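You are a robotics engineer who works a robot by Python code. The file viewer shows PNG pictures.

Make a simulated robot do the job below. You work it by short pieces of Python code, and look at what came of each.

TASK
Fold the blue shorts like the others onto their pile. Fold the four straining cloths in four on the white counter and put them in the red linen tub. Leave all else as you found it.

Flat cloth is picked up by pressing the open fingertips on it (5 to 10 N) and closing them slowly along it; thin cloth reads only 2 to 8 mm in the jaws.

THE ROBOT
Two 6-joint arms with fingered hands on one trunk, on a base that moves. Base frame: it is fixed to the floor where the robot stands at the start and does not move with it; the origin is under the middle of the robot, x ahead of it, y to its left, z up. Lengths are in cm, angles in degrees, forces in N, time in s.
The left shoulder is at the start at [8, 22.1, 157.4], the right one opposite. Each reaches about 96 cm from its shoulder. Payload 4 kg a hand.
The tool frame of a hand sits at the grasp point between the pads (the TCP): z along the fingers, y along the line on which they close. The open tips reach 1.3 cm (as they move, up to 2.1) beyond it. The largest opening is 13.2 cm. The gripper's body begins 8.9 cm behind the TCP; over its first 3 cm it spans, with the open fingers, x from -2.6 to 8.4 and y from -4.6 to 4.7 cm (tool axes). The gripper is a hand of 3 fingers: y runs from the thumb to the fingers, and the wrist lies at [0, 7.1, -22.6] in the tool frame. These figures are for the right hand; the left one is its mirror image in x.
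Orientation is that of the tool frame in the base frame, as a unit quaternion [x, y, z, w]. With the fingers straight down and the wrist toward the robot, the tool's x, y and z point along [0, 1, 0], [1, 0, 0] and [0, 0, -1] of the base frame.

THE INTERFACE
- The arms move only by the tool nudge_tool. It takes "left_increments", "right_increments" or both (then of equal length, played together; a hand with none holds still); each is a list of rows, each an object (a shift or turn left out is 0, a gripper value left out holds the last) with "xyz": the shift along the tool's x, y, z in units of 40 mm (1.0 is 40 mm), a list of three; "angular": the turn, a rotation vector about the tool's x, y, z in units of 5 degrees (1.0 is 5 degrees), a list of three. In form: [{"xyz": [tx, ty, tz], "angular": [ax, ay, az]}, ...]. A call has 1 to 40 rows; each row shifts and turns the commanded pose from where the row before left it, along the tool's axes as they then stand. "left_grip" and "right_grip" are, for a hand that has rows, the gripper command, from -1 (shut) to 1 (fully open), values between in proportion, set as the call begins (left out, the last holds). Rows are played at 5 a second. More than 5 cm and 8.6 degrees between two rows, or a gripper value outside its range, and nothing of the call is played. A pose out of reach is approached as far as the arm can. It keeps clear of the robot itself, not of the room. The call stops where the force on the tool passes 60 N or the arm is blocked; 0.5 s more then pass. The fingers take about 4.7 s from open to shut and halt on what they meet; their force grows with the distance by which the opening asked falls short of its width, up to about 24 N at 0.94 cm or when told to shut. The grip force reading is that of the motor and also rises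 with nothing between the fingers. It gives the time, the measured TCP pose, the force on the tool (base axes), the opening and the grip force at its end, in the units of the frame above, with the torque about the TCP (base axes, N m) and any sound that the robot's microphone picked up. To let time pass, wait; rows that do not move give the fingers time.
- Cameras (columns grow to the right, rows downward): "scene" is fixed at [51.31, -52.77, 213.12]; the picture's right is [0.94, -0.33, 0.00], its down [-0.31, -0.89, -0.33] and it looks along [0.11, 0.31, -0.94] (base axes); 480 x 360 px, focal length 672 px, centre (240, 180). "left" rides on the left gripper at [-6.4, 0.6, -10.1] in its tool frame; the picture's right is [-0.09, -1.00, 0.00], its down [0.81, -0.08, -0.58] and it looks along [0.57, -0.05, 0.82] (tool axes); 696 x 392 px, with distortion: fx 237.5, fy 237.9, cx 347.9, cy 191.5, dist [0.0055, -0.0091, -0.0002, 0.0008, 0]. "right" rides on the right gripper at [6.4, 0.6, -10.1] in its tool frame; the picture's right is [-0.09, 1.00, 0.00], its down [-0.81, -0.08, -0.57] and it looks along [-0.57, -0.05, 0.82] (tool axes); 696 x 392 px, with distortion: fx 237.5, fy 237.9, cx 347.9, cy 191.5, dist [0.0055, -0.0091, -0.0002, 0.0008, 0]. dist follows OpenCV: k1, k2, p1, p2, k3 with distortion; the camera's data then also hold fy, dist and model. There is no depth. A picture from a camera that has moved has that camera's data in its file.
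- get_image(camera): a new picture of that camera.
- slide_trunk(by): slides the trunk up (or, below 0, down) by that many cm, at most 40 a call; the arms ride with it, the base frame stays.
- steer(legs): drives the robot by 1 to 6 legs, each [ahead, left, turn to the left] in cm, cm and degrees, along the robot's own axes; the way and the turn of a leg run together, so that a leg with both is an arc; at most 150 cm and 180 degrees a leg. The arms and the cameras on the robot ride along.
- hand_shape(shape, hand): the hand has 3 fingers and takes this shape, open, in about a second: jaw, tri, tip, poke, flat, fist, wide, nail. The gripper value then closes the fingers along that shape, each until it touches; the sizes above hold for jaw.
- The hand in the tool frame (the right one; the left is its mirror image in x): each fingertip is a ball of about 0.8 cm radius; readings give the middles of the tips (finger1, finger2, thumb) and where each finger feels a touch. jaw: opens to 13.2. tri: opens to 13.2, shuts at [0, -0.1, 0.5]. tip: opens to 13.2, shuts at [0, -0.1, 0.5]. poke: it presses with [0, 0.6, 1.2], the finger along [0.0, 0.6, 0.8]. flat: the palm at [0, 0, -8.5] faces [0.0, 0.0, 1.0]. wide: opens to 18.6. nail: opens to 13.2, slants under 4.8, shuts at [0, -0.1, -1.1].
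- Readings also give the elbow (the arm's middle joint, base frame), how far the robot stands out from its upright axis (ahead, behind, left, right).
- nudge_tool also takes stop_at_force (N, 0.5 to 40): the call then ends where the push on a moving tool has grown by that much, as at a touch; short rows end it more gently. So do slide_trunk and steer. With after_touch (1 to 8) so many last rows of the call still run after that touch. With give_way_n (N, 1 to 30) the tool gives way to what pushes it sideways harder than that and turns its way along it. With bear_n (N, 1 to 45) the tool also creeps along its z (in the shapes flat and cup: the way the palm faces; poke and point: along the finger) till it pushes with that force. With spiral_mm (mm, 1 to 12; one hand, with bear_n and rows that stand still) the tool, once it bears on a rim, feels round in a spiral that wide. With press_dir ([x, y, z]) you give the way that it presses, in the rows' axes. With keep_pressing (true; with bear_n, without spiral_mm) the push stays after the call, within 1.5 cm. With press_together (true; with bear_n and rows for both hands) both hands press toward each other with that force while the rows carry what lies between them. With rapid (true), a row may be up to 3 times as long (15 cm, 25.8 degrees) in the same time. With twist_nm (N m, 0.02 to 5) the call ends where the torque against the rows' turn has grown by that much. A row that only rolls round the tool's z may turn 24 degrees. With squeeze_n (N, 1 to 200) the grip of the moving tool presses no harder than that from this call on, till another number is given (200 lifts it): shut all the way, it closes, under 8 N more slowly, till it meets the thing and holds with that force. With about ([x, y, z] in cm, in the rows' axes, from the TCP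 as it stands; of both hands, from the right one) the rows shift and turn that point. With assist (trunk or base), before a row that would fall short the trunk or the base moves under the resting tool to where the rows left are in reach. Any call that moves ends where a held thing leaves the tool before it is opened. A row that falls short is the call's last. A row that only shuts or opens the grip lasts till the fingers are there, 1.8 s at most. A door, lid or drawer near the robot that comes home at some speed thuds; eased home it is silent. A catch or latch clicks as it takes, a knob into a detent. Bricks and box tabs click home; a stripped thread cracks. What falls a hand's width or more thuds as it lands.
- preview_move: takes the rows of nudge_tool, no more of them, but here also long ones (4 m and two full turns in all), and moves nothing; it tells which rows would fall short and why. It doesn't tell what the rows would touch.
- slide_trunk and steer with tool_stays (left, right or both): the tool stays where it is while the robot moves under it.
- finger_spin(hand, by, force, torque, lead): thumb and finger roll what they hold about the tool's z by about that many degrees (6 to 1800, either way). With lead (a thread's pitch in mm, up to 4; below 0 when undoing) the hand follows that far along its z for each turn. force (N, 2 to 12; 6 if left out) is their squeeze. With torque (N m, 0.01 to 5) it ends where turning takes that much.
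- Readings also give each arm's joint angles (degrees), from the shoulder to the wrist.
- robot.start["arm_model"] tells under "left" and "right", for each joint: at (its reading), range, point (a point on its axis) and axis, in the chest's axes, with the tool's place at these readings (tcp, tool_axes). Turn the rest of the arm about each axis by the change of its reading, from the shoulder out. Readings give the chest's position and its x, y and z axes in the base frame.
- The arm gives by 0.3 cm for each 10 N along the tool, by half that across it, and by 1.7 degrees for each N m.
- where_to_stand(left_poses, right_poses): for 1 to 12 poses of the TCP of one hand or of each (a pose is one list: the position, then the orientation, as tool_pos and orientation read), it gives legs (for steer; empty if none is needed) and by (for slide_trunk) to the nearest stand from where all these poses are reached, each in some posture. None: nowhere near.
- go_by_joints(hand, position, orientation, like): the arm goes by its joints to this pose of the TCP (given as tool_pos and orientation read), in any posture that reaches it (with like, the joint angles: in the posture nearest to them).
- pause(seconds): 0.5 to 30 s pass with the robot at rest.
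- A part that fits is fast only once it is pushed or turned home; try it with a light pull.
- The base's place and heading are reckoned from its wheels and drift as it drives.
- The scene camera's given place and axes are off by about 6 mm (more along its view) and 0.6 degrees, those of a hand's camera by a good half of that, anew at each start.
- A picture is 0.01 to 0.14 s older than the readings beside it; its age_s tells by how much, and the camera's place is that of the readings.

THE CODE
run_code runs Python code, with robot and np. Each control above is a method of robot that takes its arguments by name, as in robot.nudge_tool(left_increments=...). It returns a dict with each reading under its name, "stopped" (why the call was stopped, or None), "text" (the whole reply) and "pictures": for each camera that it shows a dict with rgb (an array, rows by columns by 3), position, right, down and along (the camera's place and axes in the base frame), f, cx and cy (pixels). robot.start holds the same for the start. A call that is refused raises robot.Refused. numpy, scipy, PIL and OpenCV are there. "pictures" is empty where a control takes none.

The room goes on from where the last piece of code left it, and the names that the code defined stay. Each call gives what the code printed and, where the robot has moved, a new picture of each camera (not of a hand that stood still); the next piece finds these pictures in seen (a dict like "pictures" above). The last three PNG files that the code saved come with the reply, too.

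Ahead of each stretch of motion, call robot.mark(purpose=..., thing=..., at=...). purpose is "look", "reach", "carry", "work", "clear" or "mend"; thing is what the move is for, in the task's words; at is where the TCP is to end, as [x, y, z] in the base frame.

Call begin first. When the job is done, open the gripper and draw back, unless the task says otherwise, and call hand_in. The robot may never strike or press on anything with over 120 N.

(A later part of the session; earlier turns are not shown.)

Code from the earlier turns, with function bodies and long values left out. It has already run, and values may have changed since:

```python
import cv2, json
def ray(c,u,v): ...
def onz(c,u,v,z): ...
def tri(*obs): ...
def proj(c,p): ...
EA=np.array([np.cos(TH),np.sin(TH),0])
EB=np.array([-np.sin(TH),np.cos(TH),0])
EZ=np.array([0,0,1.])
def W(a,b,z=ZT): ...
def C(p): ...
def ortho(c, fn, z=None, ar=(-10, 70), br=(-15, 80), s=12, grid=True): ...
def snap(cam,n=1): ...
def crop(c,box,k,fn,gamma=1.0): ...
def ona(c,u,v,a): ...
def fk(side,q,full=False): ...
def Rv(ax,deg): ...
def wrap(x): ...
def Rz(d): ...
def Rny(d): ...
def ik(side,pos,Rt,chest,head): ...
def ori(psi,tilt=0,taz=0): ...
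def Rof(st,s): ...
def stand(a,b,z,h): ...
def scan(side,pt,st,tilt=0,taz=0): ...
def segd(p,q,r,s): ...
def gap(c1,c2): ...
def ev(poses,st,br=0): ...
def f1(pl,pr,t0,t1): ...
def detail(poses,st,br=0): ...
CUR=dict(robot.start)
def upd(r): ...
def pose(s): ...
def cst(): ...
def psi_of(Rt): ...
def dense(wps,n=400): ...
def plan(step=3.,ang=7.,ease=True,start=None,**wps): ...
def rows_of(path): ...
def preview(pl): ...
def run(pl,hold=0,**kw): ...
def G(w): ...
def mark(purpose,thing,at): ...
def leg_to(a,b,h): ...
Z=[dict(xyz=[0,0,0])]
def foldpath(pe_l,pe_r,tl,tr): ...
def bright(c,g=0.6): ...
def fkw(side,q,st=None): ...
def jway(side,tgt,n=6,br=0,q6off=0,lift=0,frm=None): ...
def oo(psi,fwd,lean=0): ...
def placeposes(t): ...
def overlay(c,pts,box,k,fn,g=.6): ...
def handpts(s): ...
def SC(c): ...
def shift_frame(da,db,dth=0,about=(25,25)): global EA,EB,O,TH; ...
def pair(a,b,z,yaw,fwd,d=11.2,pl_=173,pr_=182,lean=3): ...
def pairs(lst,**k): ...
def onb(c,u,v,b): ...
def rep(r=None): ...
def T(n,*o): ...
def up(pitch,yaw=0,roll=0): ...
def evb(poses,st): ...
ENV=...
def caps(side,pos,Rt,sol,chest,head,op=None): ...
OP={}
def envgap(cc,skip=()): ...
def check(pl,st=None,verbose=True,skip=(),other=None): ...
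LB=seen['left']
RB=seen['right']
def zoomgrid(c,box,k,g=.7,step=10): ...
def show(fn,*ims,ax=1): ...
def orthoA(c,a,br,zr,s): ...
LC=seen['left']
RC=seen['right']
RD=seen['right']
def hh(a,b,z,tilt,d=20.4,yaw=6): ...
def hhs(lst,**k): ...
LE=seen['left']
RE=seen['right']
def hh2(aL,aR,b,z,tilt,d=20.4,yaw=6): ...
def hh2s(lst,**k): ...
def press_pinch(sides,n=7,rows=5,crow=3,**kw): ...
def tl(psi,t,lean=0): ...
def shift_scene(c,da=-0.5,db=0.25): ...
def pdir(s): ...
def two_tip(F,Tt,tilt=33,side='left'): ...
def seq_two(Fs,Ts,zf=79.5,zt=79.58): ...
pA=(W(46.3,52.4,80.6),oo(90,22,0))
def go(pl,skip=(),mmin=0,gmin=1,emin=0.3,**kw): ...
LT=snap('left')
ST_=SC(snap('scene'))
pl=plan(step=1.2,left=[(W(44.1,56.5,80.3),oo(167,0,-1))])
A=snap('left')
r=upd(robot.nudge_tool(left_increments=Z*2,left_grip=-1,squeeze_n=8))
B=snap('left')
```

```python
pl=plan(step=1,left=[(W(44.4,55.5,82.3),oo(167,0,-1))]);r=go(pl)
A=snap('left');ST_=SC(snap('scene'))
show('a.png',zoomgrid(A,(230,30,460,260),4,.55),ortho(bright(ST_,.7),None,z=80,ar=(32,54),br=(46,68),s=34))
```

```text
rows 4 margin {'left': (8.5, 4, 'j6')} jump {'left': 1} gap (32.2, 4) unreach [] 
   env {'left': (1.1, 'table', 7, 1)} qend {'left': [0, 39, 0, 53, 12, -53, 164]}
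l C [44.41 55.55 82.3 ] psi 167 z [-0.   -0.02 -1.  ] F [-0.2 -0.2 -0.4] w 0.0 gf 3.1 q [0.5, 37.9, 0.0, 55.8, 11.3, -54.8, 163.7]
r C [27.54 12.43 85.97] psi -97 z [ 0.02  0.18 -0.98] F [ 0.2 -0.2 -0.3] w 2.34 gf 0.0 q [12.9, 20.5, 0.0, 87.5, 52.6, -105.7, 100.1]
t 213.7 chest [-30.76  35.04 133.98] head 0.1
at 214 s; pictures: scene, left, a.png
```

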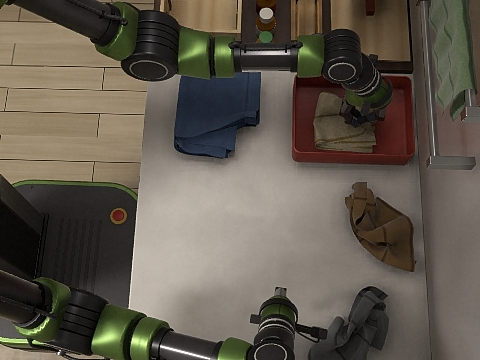

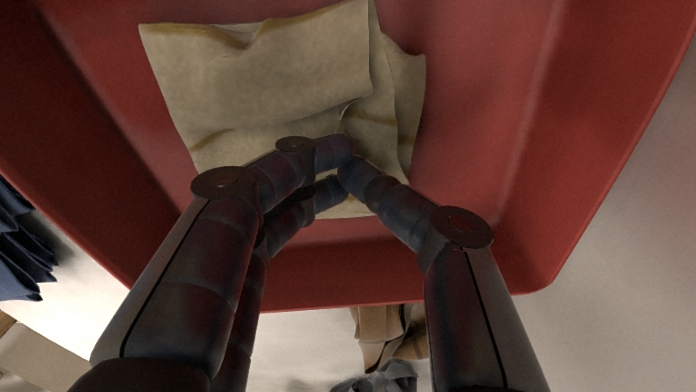

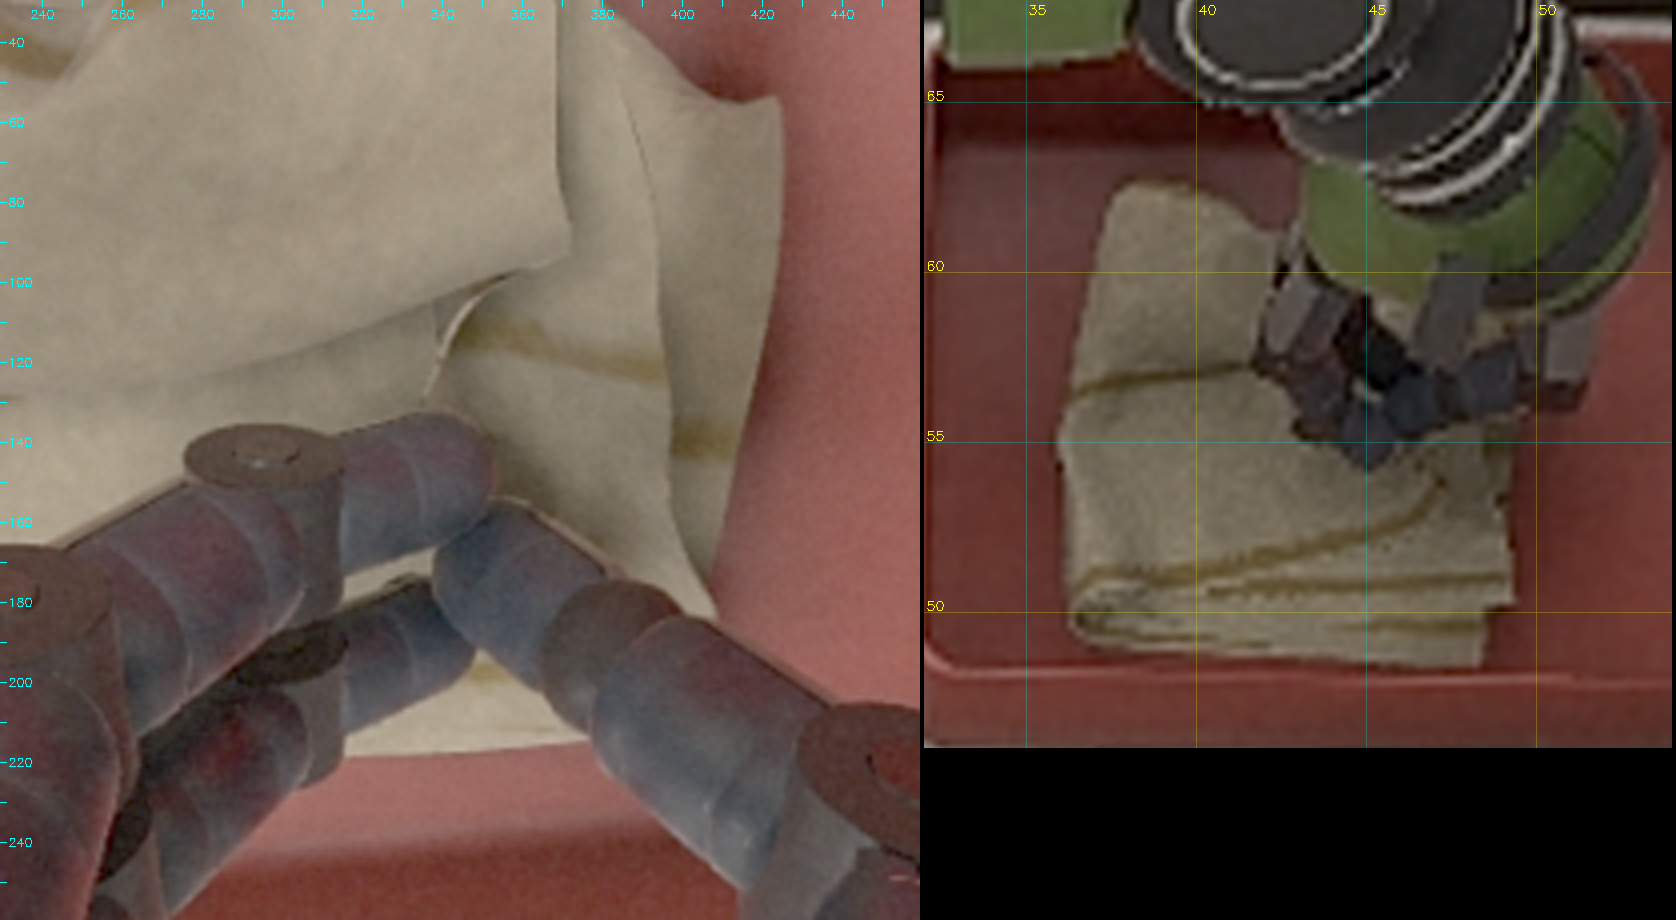

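```python
pl=plan(step=.6,left=[(W(43.4,56.0,80.5),oo(167,0,-1))]);r=go(pl)
pl=plan(step=.6,left=[(W(44.0,53.7,80.5),oo(167,0,-1))]);r=go(pl)
A=snap('left');ST_=SC(snap('scene'))
show('a.png',zoomgrid(A,(150,0,460,280),3,.55),ortho(bright(ST_,.7),None,z=80,ar=(32,54),br=(46,68),s=34))
```

```text
rows 5 margin {'left': (8.6, 1, 'j6')} jump {'left': 1} gap (32.2, 5) unreach [] 
   env {'left': (0.9, 'table', 7, 5)} qend {'left': [1, 37, 0, 54, 12, -52, 163]}
l C [43.43 55.99 80.5 ] psi 167 z [ 0.   -0.02 -1.  ] F [-0.2 -0.2  0. ] w 0.0 gf 7.8 q [0.9, 35.6, 0.0, 56.5, 11.9, -53.1, 162.7]
r C [27.56 12.43 85.97] psi -97 z [ 0.02  0.18 -0.98] F [ 0.5  0.2 -0.5] w 2.34 gf 0.1 q [12.9, 20.5, 0.0, 87.4, 52.6, -105.7, 100.1]
t 217.7 chest [-30.76  35.04 133.98] head 0.1
rows 6 margin {'left': (7.0, 6, 'j6')} jump {'left': 1} gap (32.2, 6) unreach [] 
   env {'left': (0.9, 'table', 7, 1)} qend {'left': [-2, 38, 0, 51, 11, -50, 165]}
l C [43.92 53.72 80.49] psi 167 z [ 0.   -0.01 -1.  ] F [-0.2 -0.1 -0.1] w 0.0 gf 8.1 q [-1.2, 36.8, 0.0, 54.5, 10.3, -51.9, 165.2]
r C [27.55 12.42 85.97] psi -97 z [ 0.02  0.18 -0.98] F [ 0.   0.  -0.7] w 2.34 gf 0.1 q [12.9, 20.5, 0.0, 87.5, 52.6, -105.7, 100.1]
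t 219.3 chest [-30.77  35.03 133.98] head 0.1
at 220 s; pictures: scene, left, a.png
```

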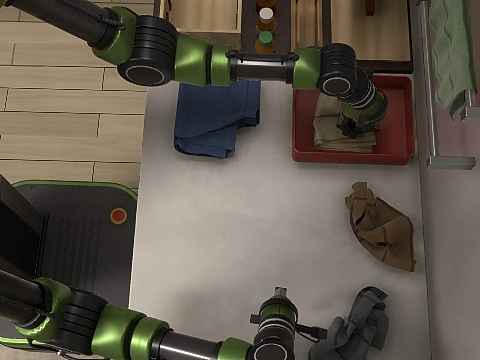

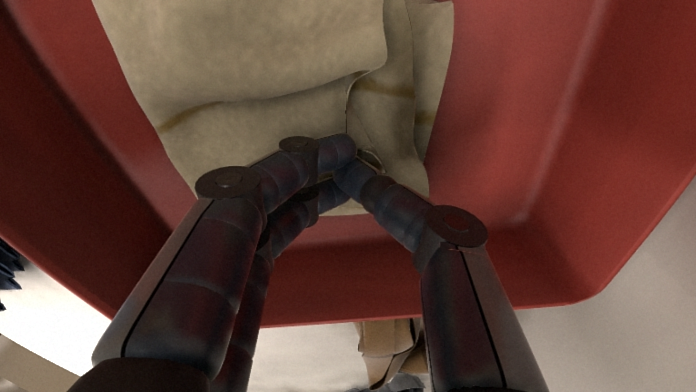

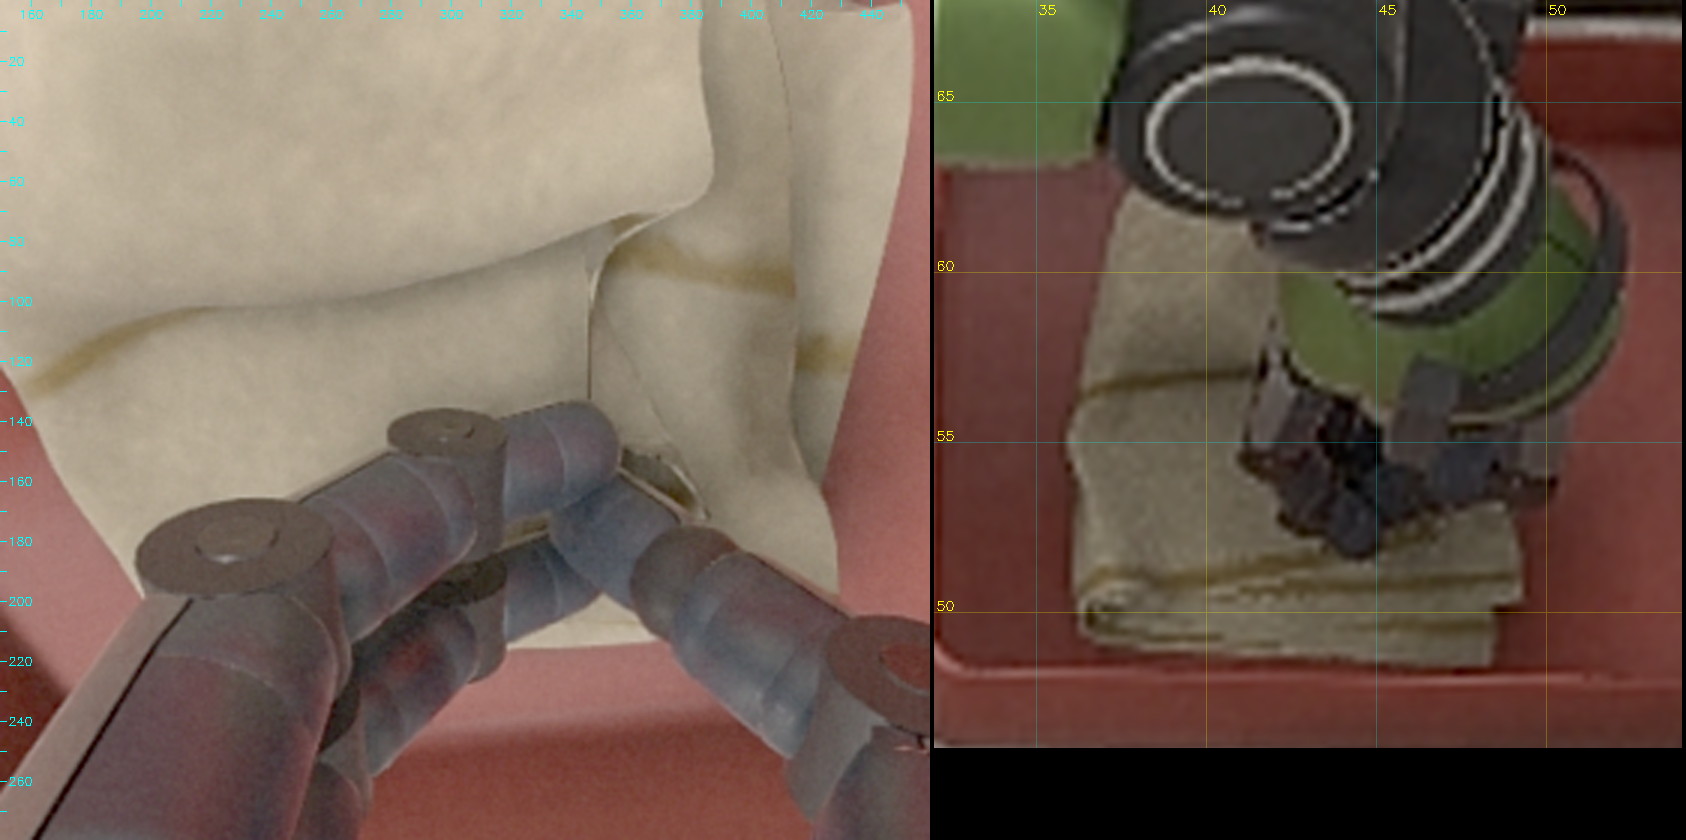

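```python
OP.update(left=4.5)
pl=plan(step=1.2,ang=6,left=[(W(43.8,55,83.3),oo(160,0,0)),(W(43.2,57.3,84),oo(125,0,0)),(W(43.0,57.8,82.3),oo(100,0,0))]);r=go(pl,left_grip=G(4.5))
print(r['left_fingertips'],r['left_moment'],[C(p) for p in handpts('left')[:3]])
A=snap('left');im=ortho(bright(A,.7),None,z=79.5,ar=(32,54),br=(46,68),s=34)
for p in handpts('left')[:3]:
    c=C(p);cv2.circle(im,(int((c[0]-32)*34),int((68-c[1])*34)),6,(255,0,0),2)
show('a.png',im,zoomgrid(A,(200,0,560,300),2,.6))
```

```text
rows 14 margin {'left': (8.4, 1, 'j6')} jump {'left': 8} gap (32.2, 14) unreach [] 
   env {'left': (1.5, 'table', 7, 1)} qend {'left': [6, 54, 0, 24, 41, -79, 85]}
l C [43.03 57.77 82.26] psi 100 z [-0. -0. -1.] F [ 0.   0.2 -0.1] w 4.52 gf 0.0 q [6.9, 51.7, 0.0, 30.0, 40.6, -81.6, 87.0]
r C [27.54 12.44 85.98] psi -97 z [ 0.02  0.18 -0.98] F [ 0.4 -0.  -0.5] w 2.34 gf 0.0 q [12.9, 20.5, 0.0, 87.5, 52.6, -105.8, 100.1]
t 225.8 chest [-30.75  35.06 133.98] head 0.1
[[-1.17, 3.08, 0.48], [1.2, 2.98, 0.48], [0.08, -3.13, 0.38]] [-0.03, 0.01, 0.0] [array([43.65, 61.  , 81.77]), array([41.33, 60.5 , 81.78]), array([43.48, 54.67, 81.89])]
at 226 s; pictures: scene, left, a.png
```

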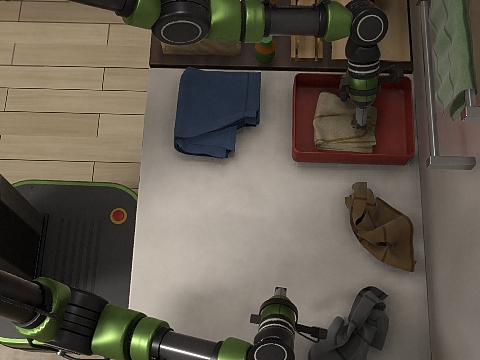

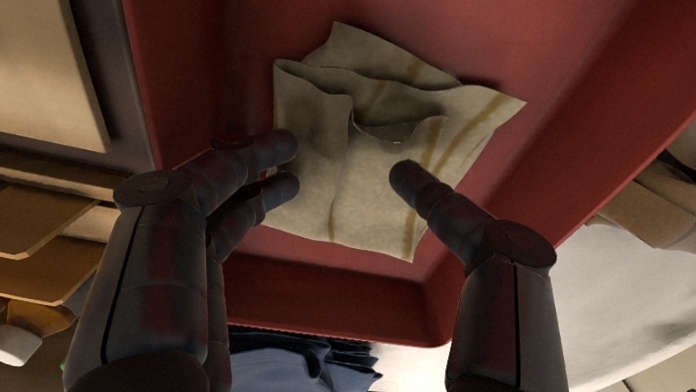

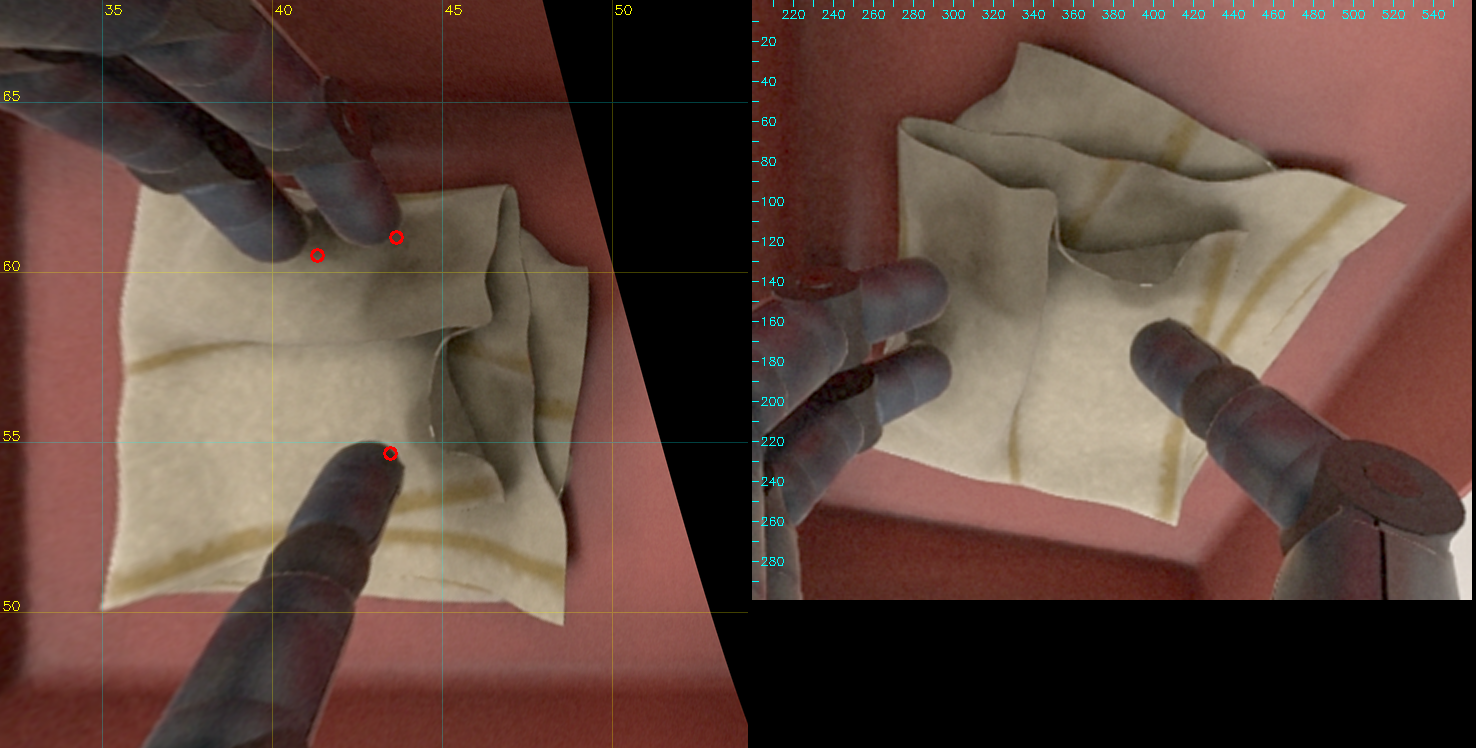

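```python
pl=plan(step=1,left=[(W(42.7,57.2,80.4),oo(105,2,0))]);r=go(pl,stop_at_force=4)
r=upd(robot.nudge_tool(left_increments=Z*5,bear_n=6));rep(r);print(r['left_fingertips'],r['left_moment'],[C(p) for p in handpts('left')[:3]])
r=upd(robot.nudge_tool(left_increments=[dict(xyz=[0,-.28/4,0])]*5,bear_n=6,left_grip=G(7.3)));rep(r);print(r['left_fingertips'],r['left_moment'],[C(p) for p in handpts('left')[:3]])
```

```text
rows 4 margin {'left': (10.5, 1, 'j3')} jump {'left': 3} gap (32.2, 4) unreach [] 
   env {'left': (0.8, 'table', 5, 4)} qend {'left': [6, 48, 0, 33, 41, -76, 90]}
l C [42.69 57.25 80.43] psi 105 z [ 0.03  0.   -1.  ] F [-0.3  0.2  0.1] w 4.52 gf 0.1 q [6.4, 46.2, 0.0, 37.4, 40.7, -77.7, 91.3]
r C [27.55 12.44 85.98] psi -97 z [ 0.02  0.18 -0.98] F [ 0.1 -0.1 -0.5] w 2.34 gf 0.1 q [12.9, 20.5, 0.0, 87.5, 52.6, -105.7, 100.1]
t 228.0 chest [-30.76  35.06 133.98] head 0.1
l C [42.79 57.26 79.99] psi 105 z [ 0.03  0.01 -1.  ] F [-0.8  0.2  6.6] w 4.56 gf 0.1 q [6.4, 47.2, 0.0, 34.6, 40.8, -76.3, 90.2]
r C [27.49 12.42 85.99] psi -97 z [ 0.02  0.18 -0.98] F [ 0.3 -0.1 -0.4] w 2.34 gf 0.1 q [12.9, 20.5, 0.0, 87.4, 52.6, -105.7, 100.0]
t 229.1 chest [-30.87  35.03 134.  ] head 0.1
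[[-1.17, 3.08, 0.48], [1.2, 2.98, 0.48], [0.08, -3.13, 0.38]] [0.16, 0.05, 0.04] [array([43.12, 60.54, 79.54]), array([40.86, 59.82, 79.46]), array([43.55, 54.22, 79.62])]
l C [43.29 55.94 79.98] psi 105 z [ 0.04  0.01 -1.  ] F [-0.7  1.1  6.2] w 5.62 gf 1.2 q [5.1, 48.4, 0.0, 32.2, 40.9, -74.6, 90.3]
r C [27.51 12.43 85.99] psi -97 z [ 0.02  0.18 -0.98] F [ 0.3 -0.3 -0.4] w 2.34 gf 0.0 q [12.9, 20.5, 0.0, 87.4, 52.6, -105.7, 100.1]
t 230.8 chest [-30.85  35.04 133.99] head 0.1
[[-1.26, 3.53, 0.52], [1.16, 3.47, 0.56], [-0.03, -3.76, 0.36]] [0.01, -0.02, 0.01] [array([43.59, 59.68, 79.49]), array([41.28, 58.98, 79.36]), array([44.32, 52.32, 79.64])]
at 231 s; pictures: scene, left
```

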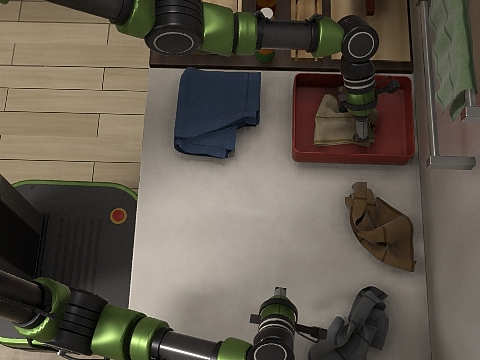

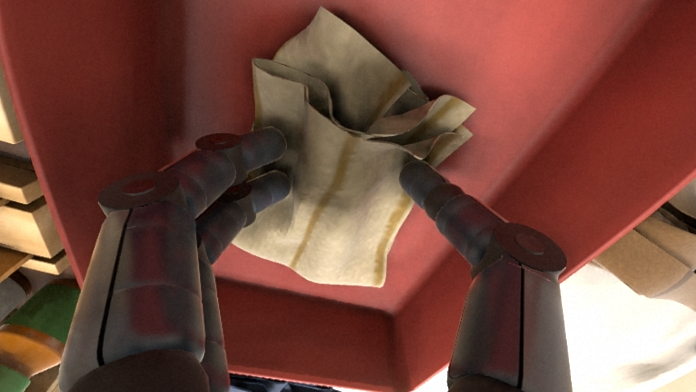

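```python
p0=pose('left')
r=run(plan(step=1.5,left=[(p0[0]+[0,0,3],p0[1]),(W(45,56,87),oo(103,12,0))]),left_grip=G(5.6))
A=snap('left');ST_=SC(snap('scene'))
show('a.png',ortho(bright(A,.7),None,z=79.5,ar=(32,54),br=(46,68),s=34),zoomgrid(A,(230,60,520,330),3,.6))
```

```text
l C [44.81 56.   86.66] psi 103 z [ 0.2  -0.01 -0.98] F [-0.5  0.3 -0.3] w 5.62 gf 0.1 q [5.7, 40.8, 0.0, 56.4, 41.7, -81.7, 92.8]
r C [27.55 12.44 85.98] psi -97 z [ 0.02  0.18 -0.98] F [ 0.6  0.2 -0.5] w 2.34 gf 0.1 q [12.9, 20.5, 0.0, 87.5, 52.6, -105.7, 100.1]
t 232.8 chest [-30.76  35.05 133.98] head 0.1
at 233 s; pictures: scene, left, a.png
```

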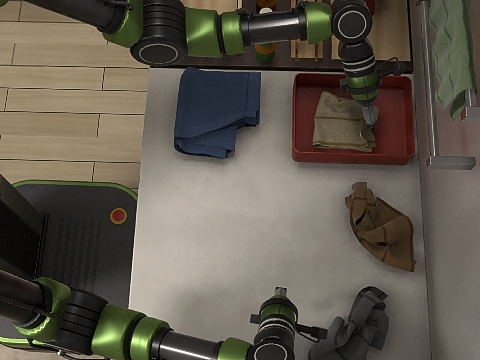

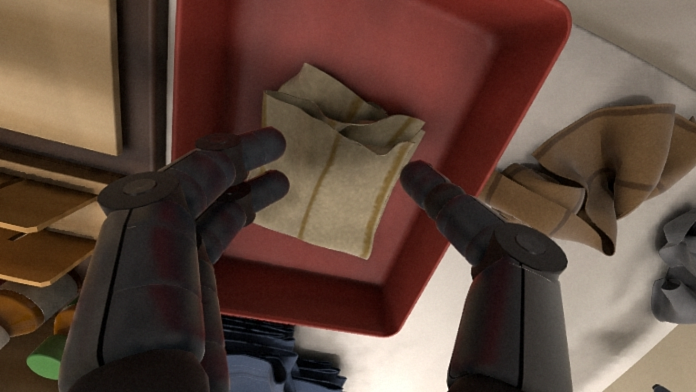

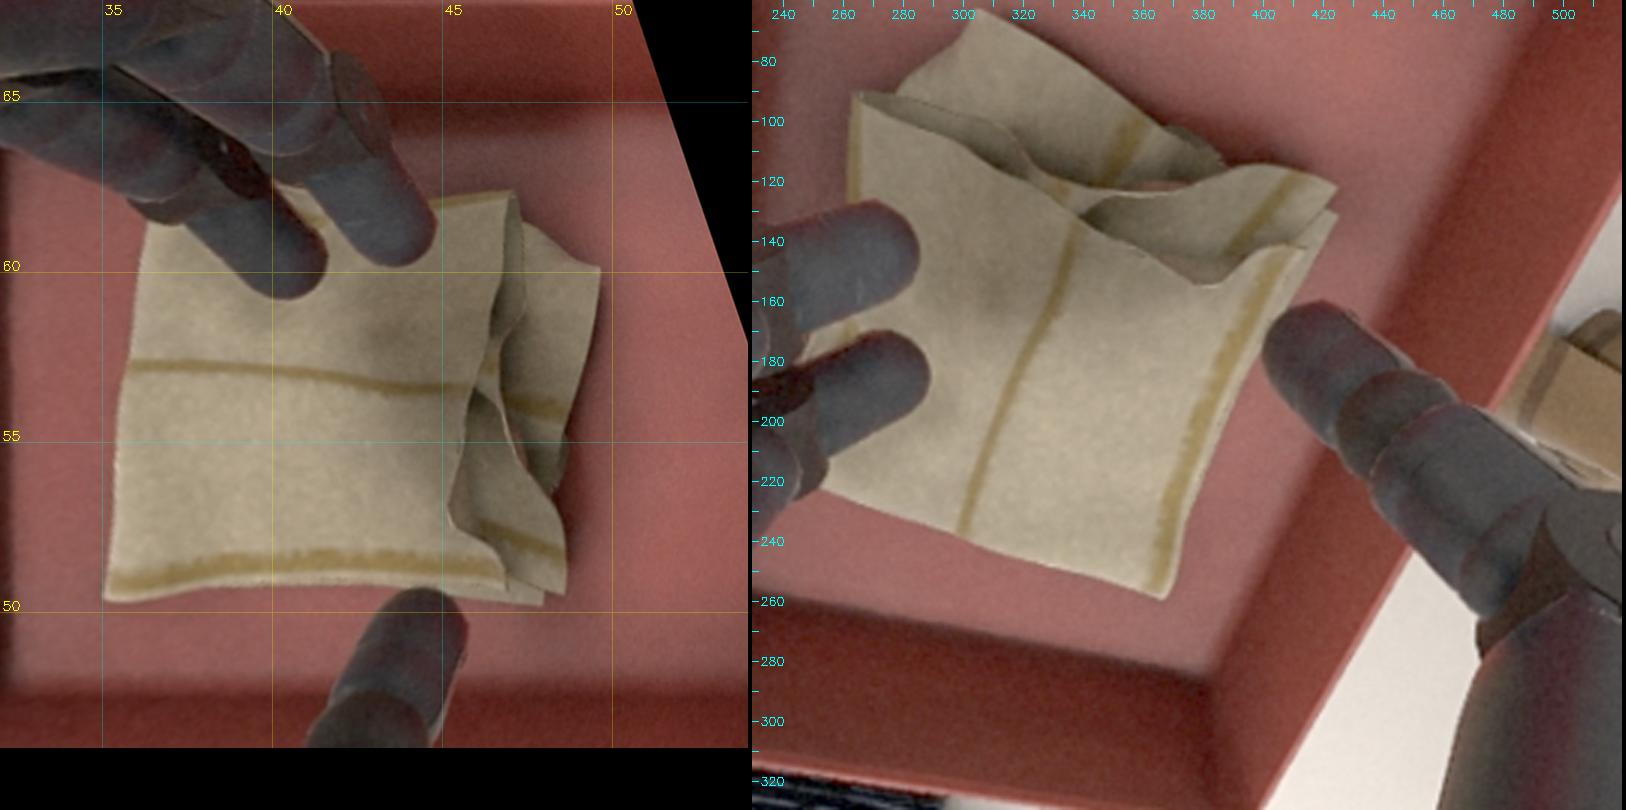

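```python
show('a.png',zoomgrid(LE,(240,0,340,150),5,.6),zoomgrid(RE,(370,0,470,150),5,.55),zoomgrid(LC,(100,0,200,150),5,.6))
show('b.png',zoomgrid(RC,(510,0,610,150),5,.5),zoomgrid(RD,(490,0,590,150),5,.5),zoomgrid(RB,(450,0,550,150),5,.5))
```

```text
at 233 s; pictures: a.png, b.png
```

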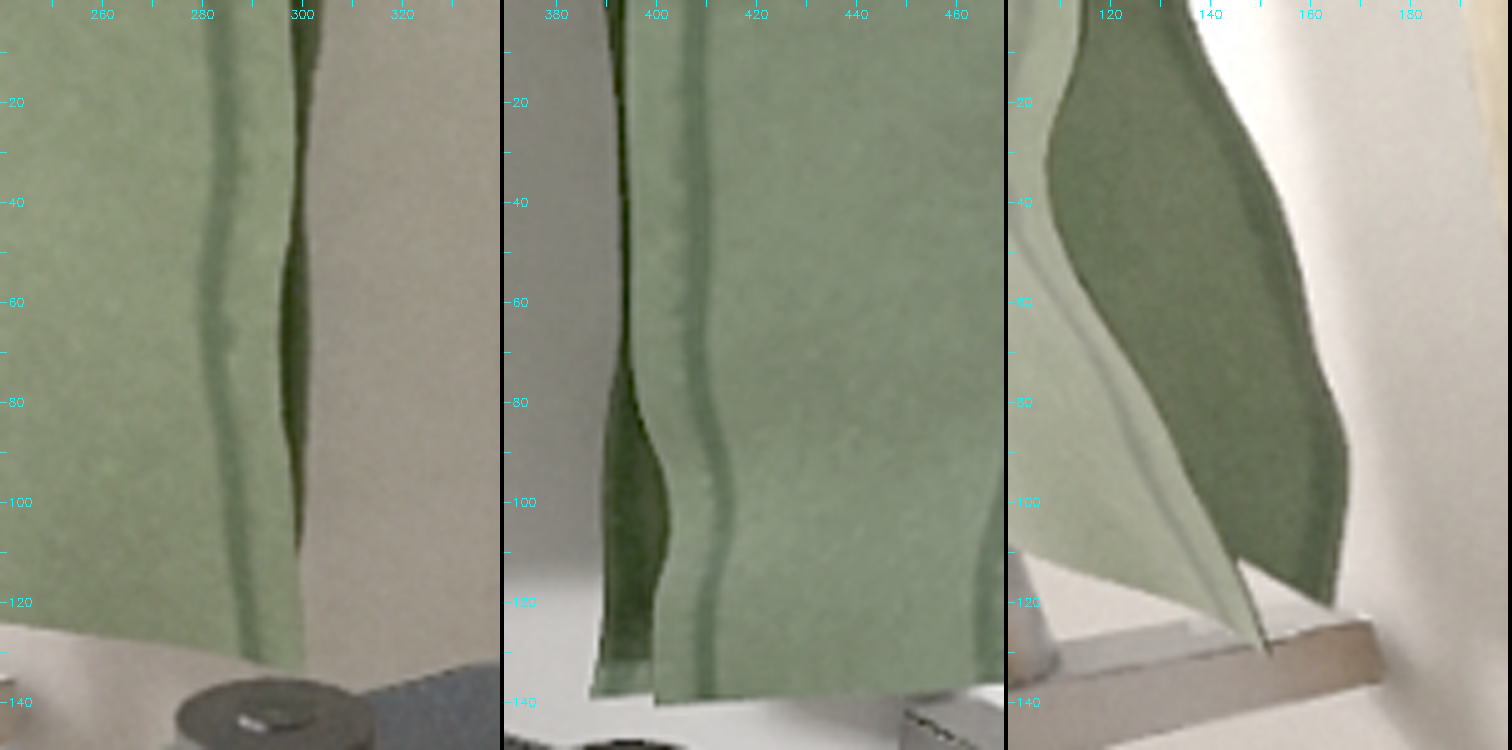

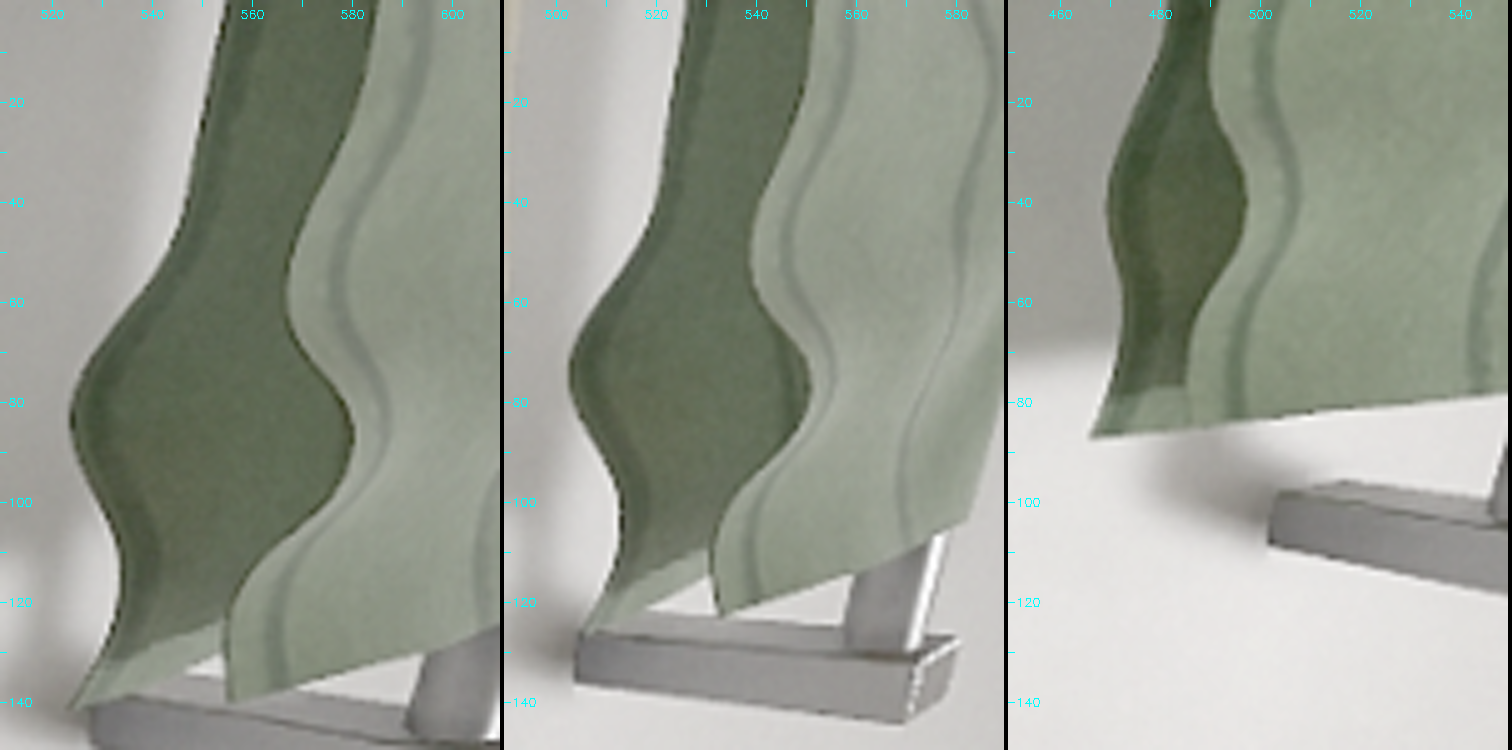

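```python
T('L front',(LE,301,134),(LC,152,130.5),(LB,211,127));T('L back',(LC,164.5,120),(LB,213,121))
T('R front',(RE,399.5,140.5),(RC,555,139.5),(RD,533,122.5));T('R back',(RE,387,138.5),(RC,523,141.5),(RD,505,126))
# front edge: from below (a,b at known z), with z from the level view
for uv in[(555,139.5),(554.5,125),(559,114),(570,104),(580,88),(573,72),(567,60),(569,45),(578,22)]:
    p=C(onz(RC,*uv,115.4));print('R front',p,'level view px',proj(RE,W(*p)).round(1))
for uv in[(523,141.5),(533,125),(533,108),(524,85),(533,62),(547,40)]: print('R back',C(onz(RC,*uv,114.7)))
for uv in[(152,130.5),(145,112),(133,90),(121,68),(110,47),(108,30),(114,8)]:
    p=C(onz(LC,*uv,115.6));print('L front',p,proj(LE,W(*p)).round(1))
for uv in[(164.5,120),(167.5,95),(160,65),(150,35),(136,0)]: print('L back',C(onz(LC,*uv,116)))
```

```text
L front [ 51.4   64.18 114.61] [0.09, 0.06, 0.04]
L back [ 52.95  63.99 115.65] [0.01, 0.01]
R front [ 51.99  40.71 115.32] [0.02, 0.04, 0.04]
R back [ 54.03  40.39 114.7 ] [0.02, 0.04, 0.02]
R front [ 52.06  40.67 115.4 ] level view px [[400.  140.3]]
R front [ 52.32  41.8  115.4 ] level view px [[399.2 128.3]]
R front [ 52.18  42.65 115.4 ] level view px [[399.9 119.5]]
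R front [ 51.63  43.41 115.4 ] level view px [[402.1 112.2]]
R front [ 51.26  44.5  115.4 ] level view px [[403.9 100. ]]
R front [ 51.89  45.55 115.4 ] level view px [[401.6  86.3]]
R front [ 52.41  46.35 115.4 ] level view px [[399.6  75.9]]
R front [ 52.47  47.29 115.4 ] level view px [[399.5  63.9]]
R front [ 52.21  48.59 115.4 ] level view px [[400.9  46. ]]
R back [ 54.03  40.35 114.7 ]
R back [ 53.48  41.82 114.7 ]
R back [ 53.71  43.15 114.7 ]
R back [ 54.67  44.87 114.7 ]
R back [ 54.27  46.48 114.7 ]
R back [ 53.56  47.81 114.7 ]
L front [ 51.84  64.59 115.6 ] [[292.8 136.5]]
L front [ 51.76  63.17 115.6 ] [[292.2 121.8]]
L front [ 51.44  61.61 115.6 ] [[290.6 104.8]]
L front [ 51.14  60.22 115.6 ] [[288.9  88.1]]
L front [ 50.9   59.02 115.6 ] [[287.4  72.5]]
L front [ 51.07  58.1  115.6 ] [[288.   59.6]]
L front [ 51.73  56.91 115.6 ] [[290.7  42.8]]
L back [ 53.13  64.11 116.  ]
L back [ 53.84  62.26 116.  ]
L back [ 53.84  60.13 116.  ]
L back [ 53.66  58.23 116.  ]
L back [ 53.31  56.3  116.  ]
at 233 s; pictures: none, as the robot has not moved
```

```python
mark('reach','green straining cloth',W(50.9,62.3,116.9))
r=upd(robot.hand_shape(shape='jaw',hand='left'))
OP.update(left=6,right=2.4)
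eL,eR=114.8,115.35
tL=(W(46.5,62.3,eL+.1),up(35,-6));tR=(W(46.9,43.3,eR+.05),up(38,9))
lw=[(W(43,58,93),oo(85,30,0)),(W(42.5,61,102),Rv(np.cross(-EZ,EA),70)@ori(45)),(W(43.5,62.3,111),Rv(np.cross(-EZ,EA),110)@ori(12)),tL]
rw=[(W(32,17,93),oo(-72,35,0)),(W(38,28,102),Rv(np.cross(-EZ,EA),72)@ori(-38)),(W(43,39,111),Rv(np.cross(-EZ,EA),112)@Rv(np.cross(-EZ,EB),8)@ori(-10)),tR]
pl=plan(step=3,ang=7,left=lw,right=rw)
r=go(pl,left_grip=G(2.4),right_grip=G(2.4))
```

```text
rows 26 margin {'left': (22.9, 10, 'j5'), 'right': (9.7, 1, 'j5')} jump {'left': 7, 'right': 12} gap (3.7, 26) unreach [] 
   env {'left': (2.3, 'green', 9, 26), 'right': (2.2, 'green', 9, 26)} qend {'left': [9, 17, 0, 94, 31, -29, -29], 'right': [-29, 28, 0, 75, -53, -25, 51]}
l C [ 46.45  62.16 114.97] psi 174 z [ 0.81 -0.09  0.57] F [-2.3  3.6 -2.1] w 2.26 gf 0.0 q [9.1, 16.4, 0.0, 94.9, 31.2, -29.9, -29.1]
r C [ 46.89  43.43 115.34] psi -171 z [0.78 0.13 0.61] F [-0.8 -2.1 -1.5] w 2.54 gf 0.1 q [-29.4, 27.9, 0.0, 76.3, -52.6, -25.9, 50.2]
t 240.3 chest [-30.82  35.18 133.98] head 0.1
at 240 s; pictures: scene, right, left
```

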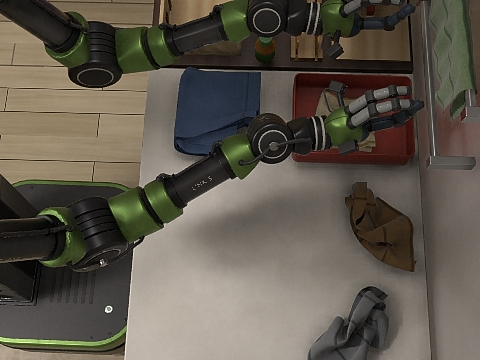

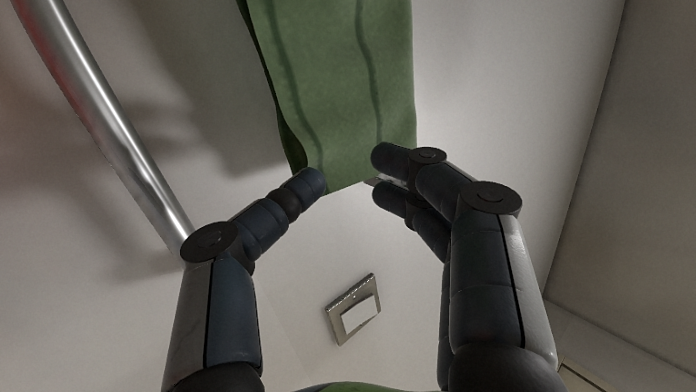

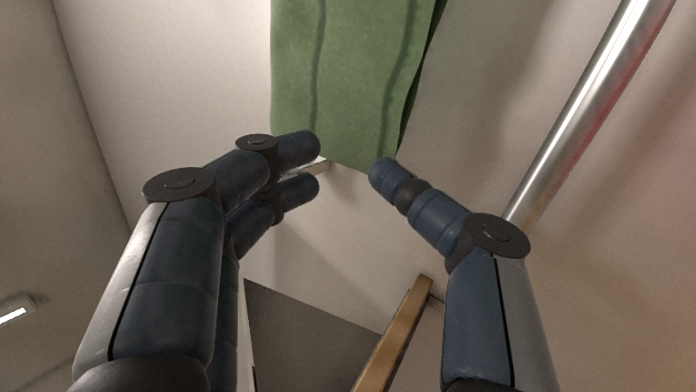

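```python
OP.update(left=2.4,right=2.4)
lw=[(W(50.3,62.3,eL+.15),up(35,-6)),(W(50.95,62.3,eL+.7),up(35,-6)),(W(50.9,62.3,eL+2.1),up(35,-6))]
rw=[(W(50.6,43.2,eR+.05),up(38,9)),(W(51.3,43.2,eR+.55),up(38,9)),(W(51.3,43.2,eR+2.0),up(38,9))]
pl=plan(step=.8,ang=3,left=lw,right=rw)
r=go(pl,skip=('green',),emin=-.3,stop_at_force=6)
```

```text
rows 10 margin {'left': (39.4, 1, 'j1'), 'right': (49.7, 7, 'j1')} jump {'left': 2, 'right': 2} gap (3.5, 0) unreach [] 
   env {'left': (0.6, 'rail1', 8, 7), 'right': (0.2, 'rail1', 8, 7)} qend {'left': [8, 24, 0, 86, 30, -29, -28], 'right': [-27, 35, 0, 67, -52, -22, 51]}
l C [ 50.92  62.33 116.86] psi 174 z [ 0.81 -0.09  0.57] F [-1.9  3.1 -2.5] w 2.26 gf 0.1 q [8.5, 23.7, 0.0, 87.2, 30.5, -29.3, -28.4]
r C [ 51.32  43.22 117.28] psi -171 z [0.78 0.12 0.62] F [-0.5 -2.7 -1.7] w 2.54 gf 0.1 q [-27.2, 35.0, 0.0, 67.4, -53.4, -22.7, 51.9]
t 243.6 chest [-30.78  35.19 133.98] head 0.1
at 244 s; pictures: scene, right, left
```

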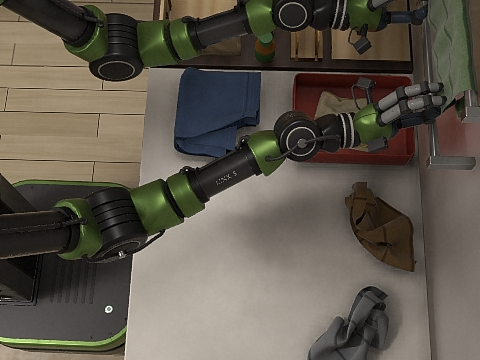

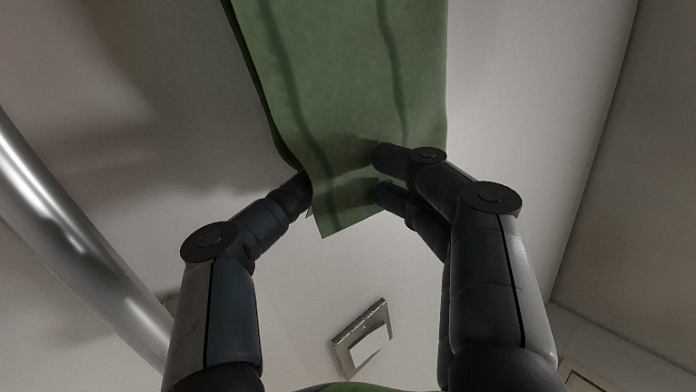

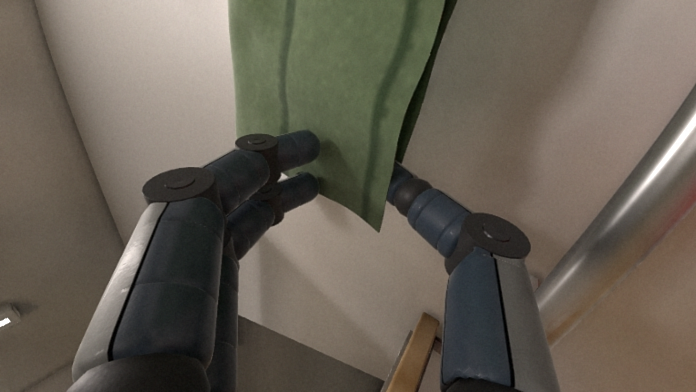

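```python
mark('work','green straining cloth',pose('left')[0])
r=upd(robot.nudge_tool(left_increments=Z*2,right_increments=Z*2,left_grip=-1,right_grip=-1,squeeze_n=14));rep(r)
print(r['left_fingertips'],r['right_fingertips'])
OP.update(left=0,right=0)
mark('carry','green straining cloth',W(20.5,40,104))
pl=plan(step=1.8,ang=4,**hhs([(47,52.7,118,115),(42,52.6,119,103)],d=19.4,yaw=7))
r=go(pl,skip=('green',))
```

```text
l C [ 50.92  62.33 116.85] psi 174 z [ 0.81 -0.09  0.57] F [-2.   3.1 -2.4] w 0.0 gf 14.1 q [8.5, 23.7, 0.0, 87.2, 30.5, -29.3, -28.5]
r C [ 51.34  43.23 117.3 ] psi -171 z [0.78 0.12 0.62] F [-0.8 -2.4 -1.7] w 0.0 gf 14.0 q [-27.2, 35.0, 0.0, 67.3, -53.4, -22.7, 51.9]
t 245.8 chest [-30.77  35.2  133.98] head 0.1
[[-1.17, 0.52, 0.59], [1.19, 0.48, 0.51], [0.06, -0.54, 0.43]] [[1.16, 0.19, 0.63], [-1.18, 0.19, 0.58], [0.0, -0.64, 0.52]]
rows 8 margin {'left': (31.1, 8, 'j3'), 'right': (44.8, 8, 'j5')} jump {'left': 8, 'right': 8} gap (3.8, 0) unreach [] 
   env {'left': (2.6, 'rail1', 8, 1), 'right': (2.4, 'rail1', 8, 1)} qend {'left': [10, 18, 0, 116, 15, -73, -14], 'right': [-33, 27, 0, 101, -25, -70, 20]}
l C [ 42.03  62.32 118.97] psi -179 z [ 0.97 -0.12  0.22] F [-2.1  2.8 -2.2] w 0.0 gf 14.0 q [10.8, 18.1, 0.0, 116.8, 15.4, -73.5, -14.3]
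r C [ 41.94  42.83 119.  ] psi -180 z [0.97 0.13 0.22] F [-0.1 -2.2 -1.4] w 0.0 gf 13.7 q [-33.1, 27.2, 0.0, 101.9, -25.0, -70.7, 19.9]
t 248.0 chest [-30.85  35.2  133.98] head 0.1
at 248 s; pictures: scene, right, left
```

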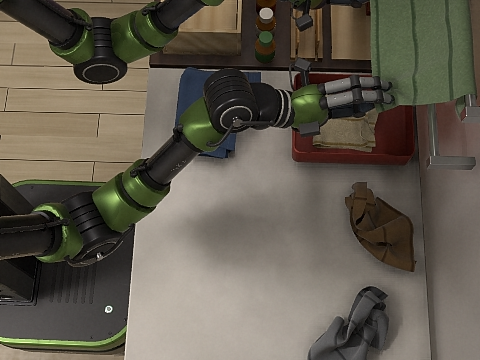

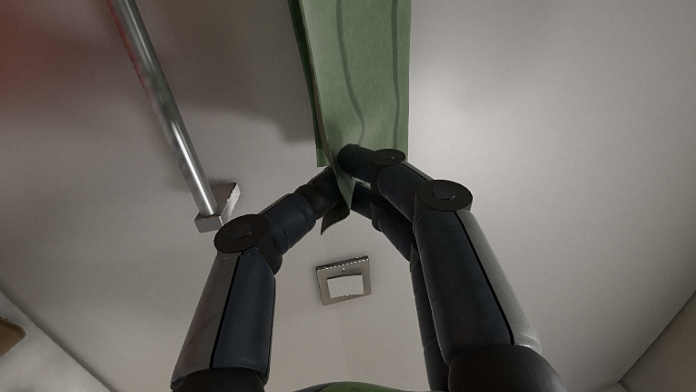

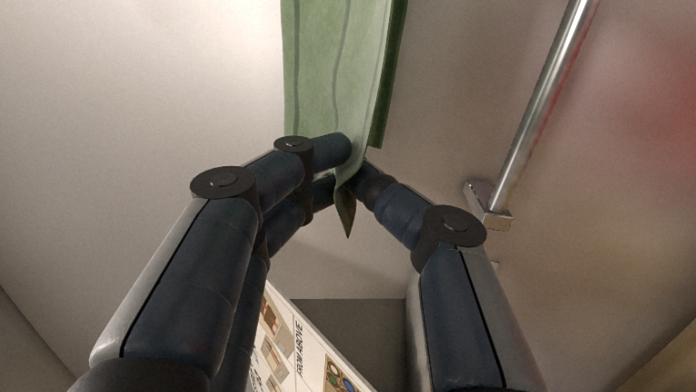

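```python
pl=plan(step=2.3,ang=4,**hhs([(35,52.4,116.5,98),(29.5,50.5,112.5,92),(24.5,42,108.5,86),(20.5,30.2,104,80)],d=19.8,yaw=7))
r=go(pl,skip=('green',))
del ENV['green']
```

```text
rows 19 margin {'left': (5.8, 13, 'j3'), 'right': (4.3, 19, 'j3')} jump {'left': 4, 'right': 4} gap (4.5, 0) unreach [] 
   env {'left': (10.5, 'rail2', 5, 1), 'right': (10.5, 'rail2', 7, 1)} qend {'left': [-33, -8, 0, 137, -15, -91, 20], 'right': [-10, -15, 0, 143, -1, -88, 3]}
l C [ 20.52  39.99 104.16] psi 2 z [ 0.98 -0.12 -0.17] F [-2.1  2.8 -1.6] w 0.0 gf 13.6 q [-32.2, -8.8, 0.0, 138.1, -15.1, -91.7, 20.5]
r C [ 20.46  20.34 104.05] psi 1 z [ 0.98  0.12 -0.17] F [-0.3 -1.  -1.3] w 0.0 gf 13.6 q [-11.8, -15.0, 0.0, 143.1, -2.3, -87.9, 4.4]
t 255.6 chest [-31.06  35.04 133.98] head 0.1
at 256 s; pictures: scene, right, left
```

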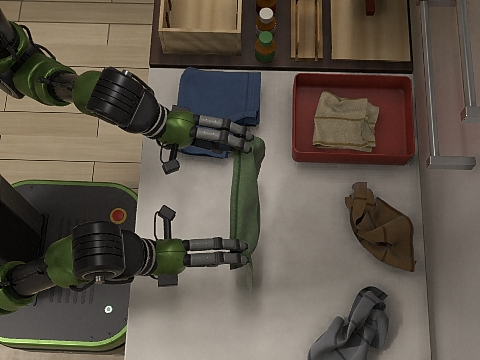

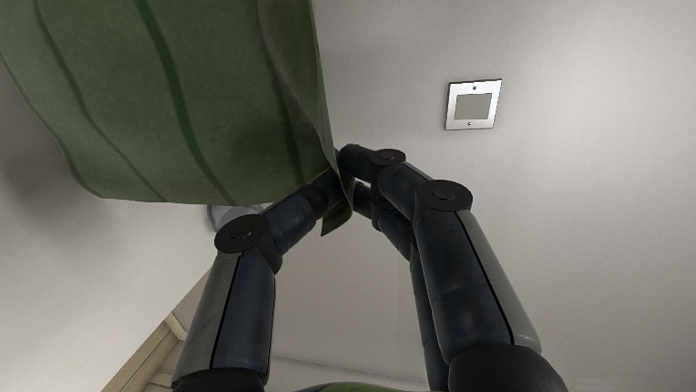

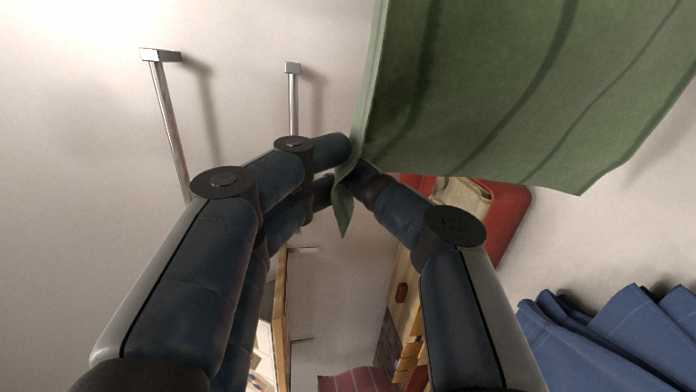

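```python
mark('work','green straining cloth',W(37,40,86.5))
pl=plan(step=1.6,ang=4,**hhs([(21.3,30.2,101.3,78),(26,30.2,97.2,74),(32,30.2,91.6,68),(37,30.2,86.7,62)],d=19.9,yaw=7))
r=go(pl,skip=('grey',))
def scn(): return shift_scene(SC(snap('scene')),-0.6,0.35)
SG=scn()
show('a.png',ortho(bright(SG,.5),None,z=78.4,ar=(15,50),br=(10,50),s=22))
```

```text
rows 17 margin {'left': (10.8, 1, 'j3'), 'right': (5.4, 1, 'j3')} jump {'left': 4, 'right': 4} gap (4.6, 0) unreach [] 
   env {'left': (4.3, 'brown', 5, 17), 'right': (4.8, 'brown', 5, 17)} qend {'left': [-18, 13, 0, 91, -2, -82, 12], 'right': [-5, 10, 0, 96, 3, -84, 0]}
l C [37.01 40.17 86.7 ] psi 0 z [ 0.88 -0.12 -0.47] F [-1.6  1.8 -0.7] w 0.0 gf 14.2 q [-17.9, 12.3, 0.0, 93.1, -1.5, -82.9, 12.6]
r C [36.94 20.25 86.65] psi -0 z [ 0.88  0.12 -0.47] F [-0.2 -1.  -1.2] w 0.0 gf 13.7 q [-6.1, 9.3, 0.0, 97.0, 3.2, -83.9, 0.7]
t 260.0 chest [-30.85  35.04 133.98] head 0.1
at 260 s; pictures: scene, right, left, a.png
```

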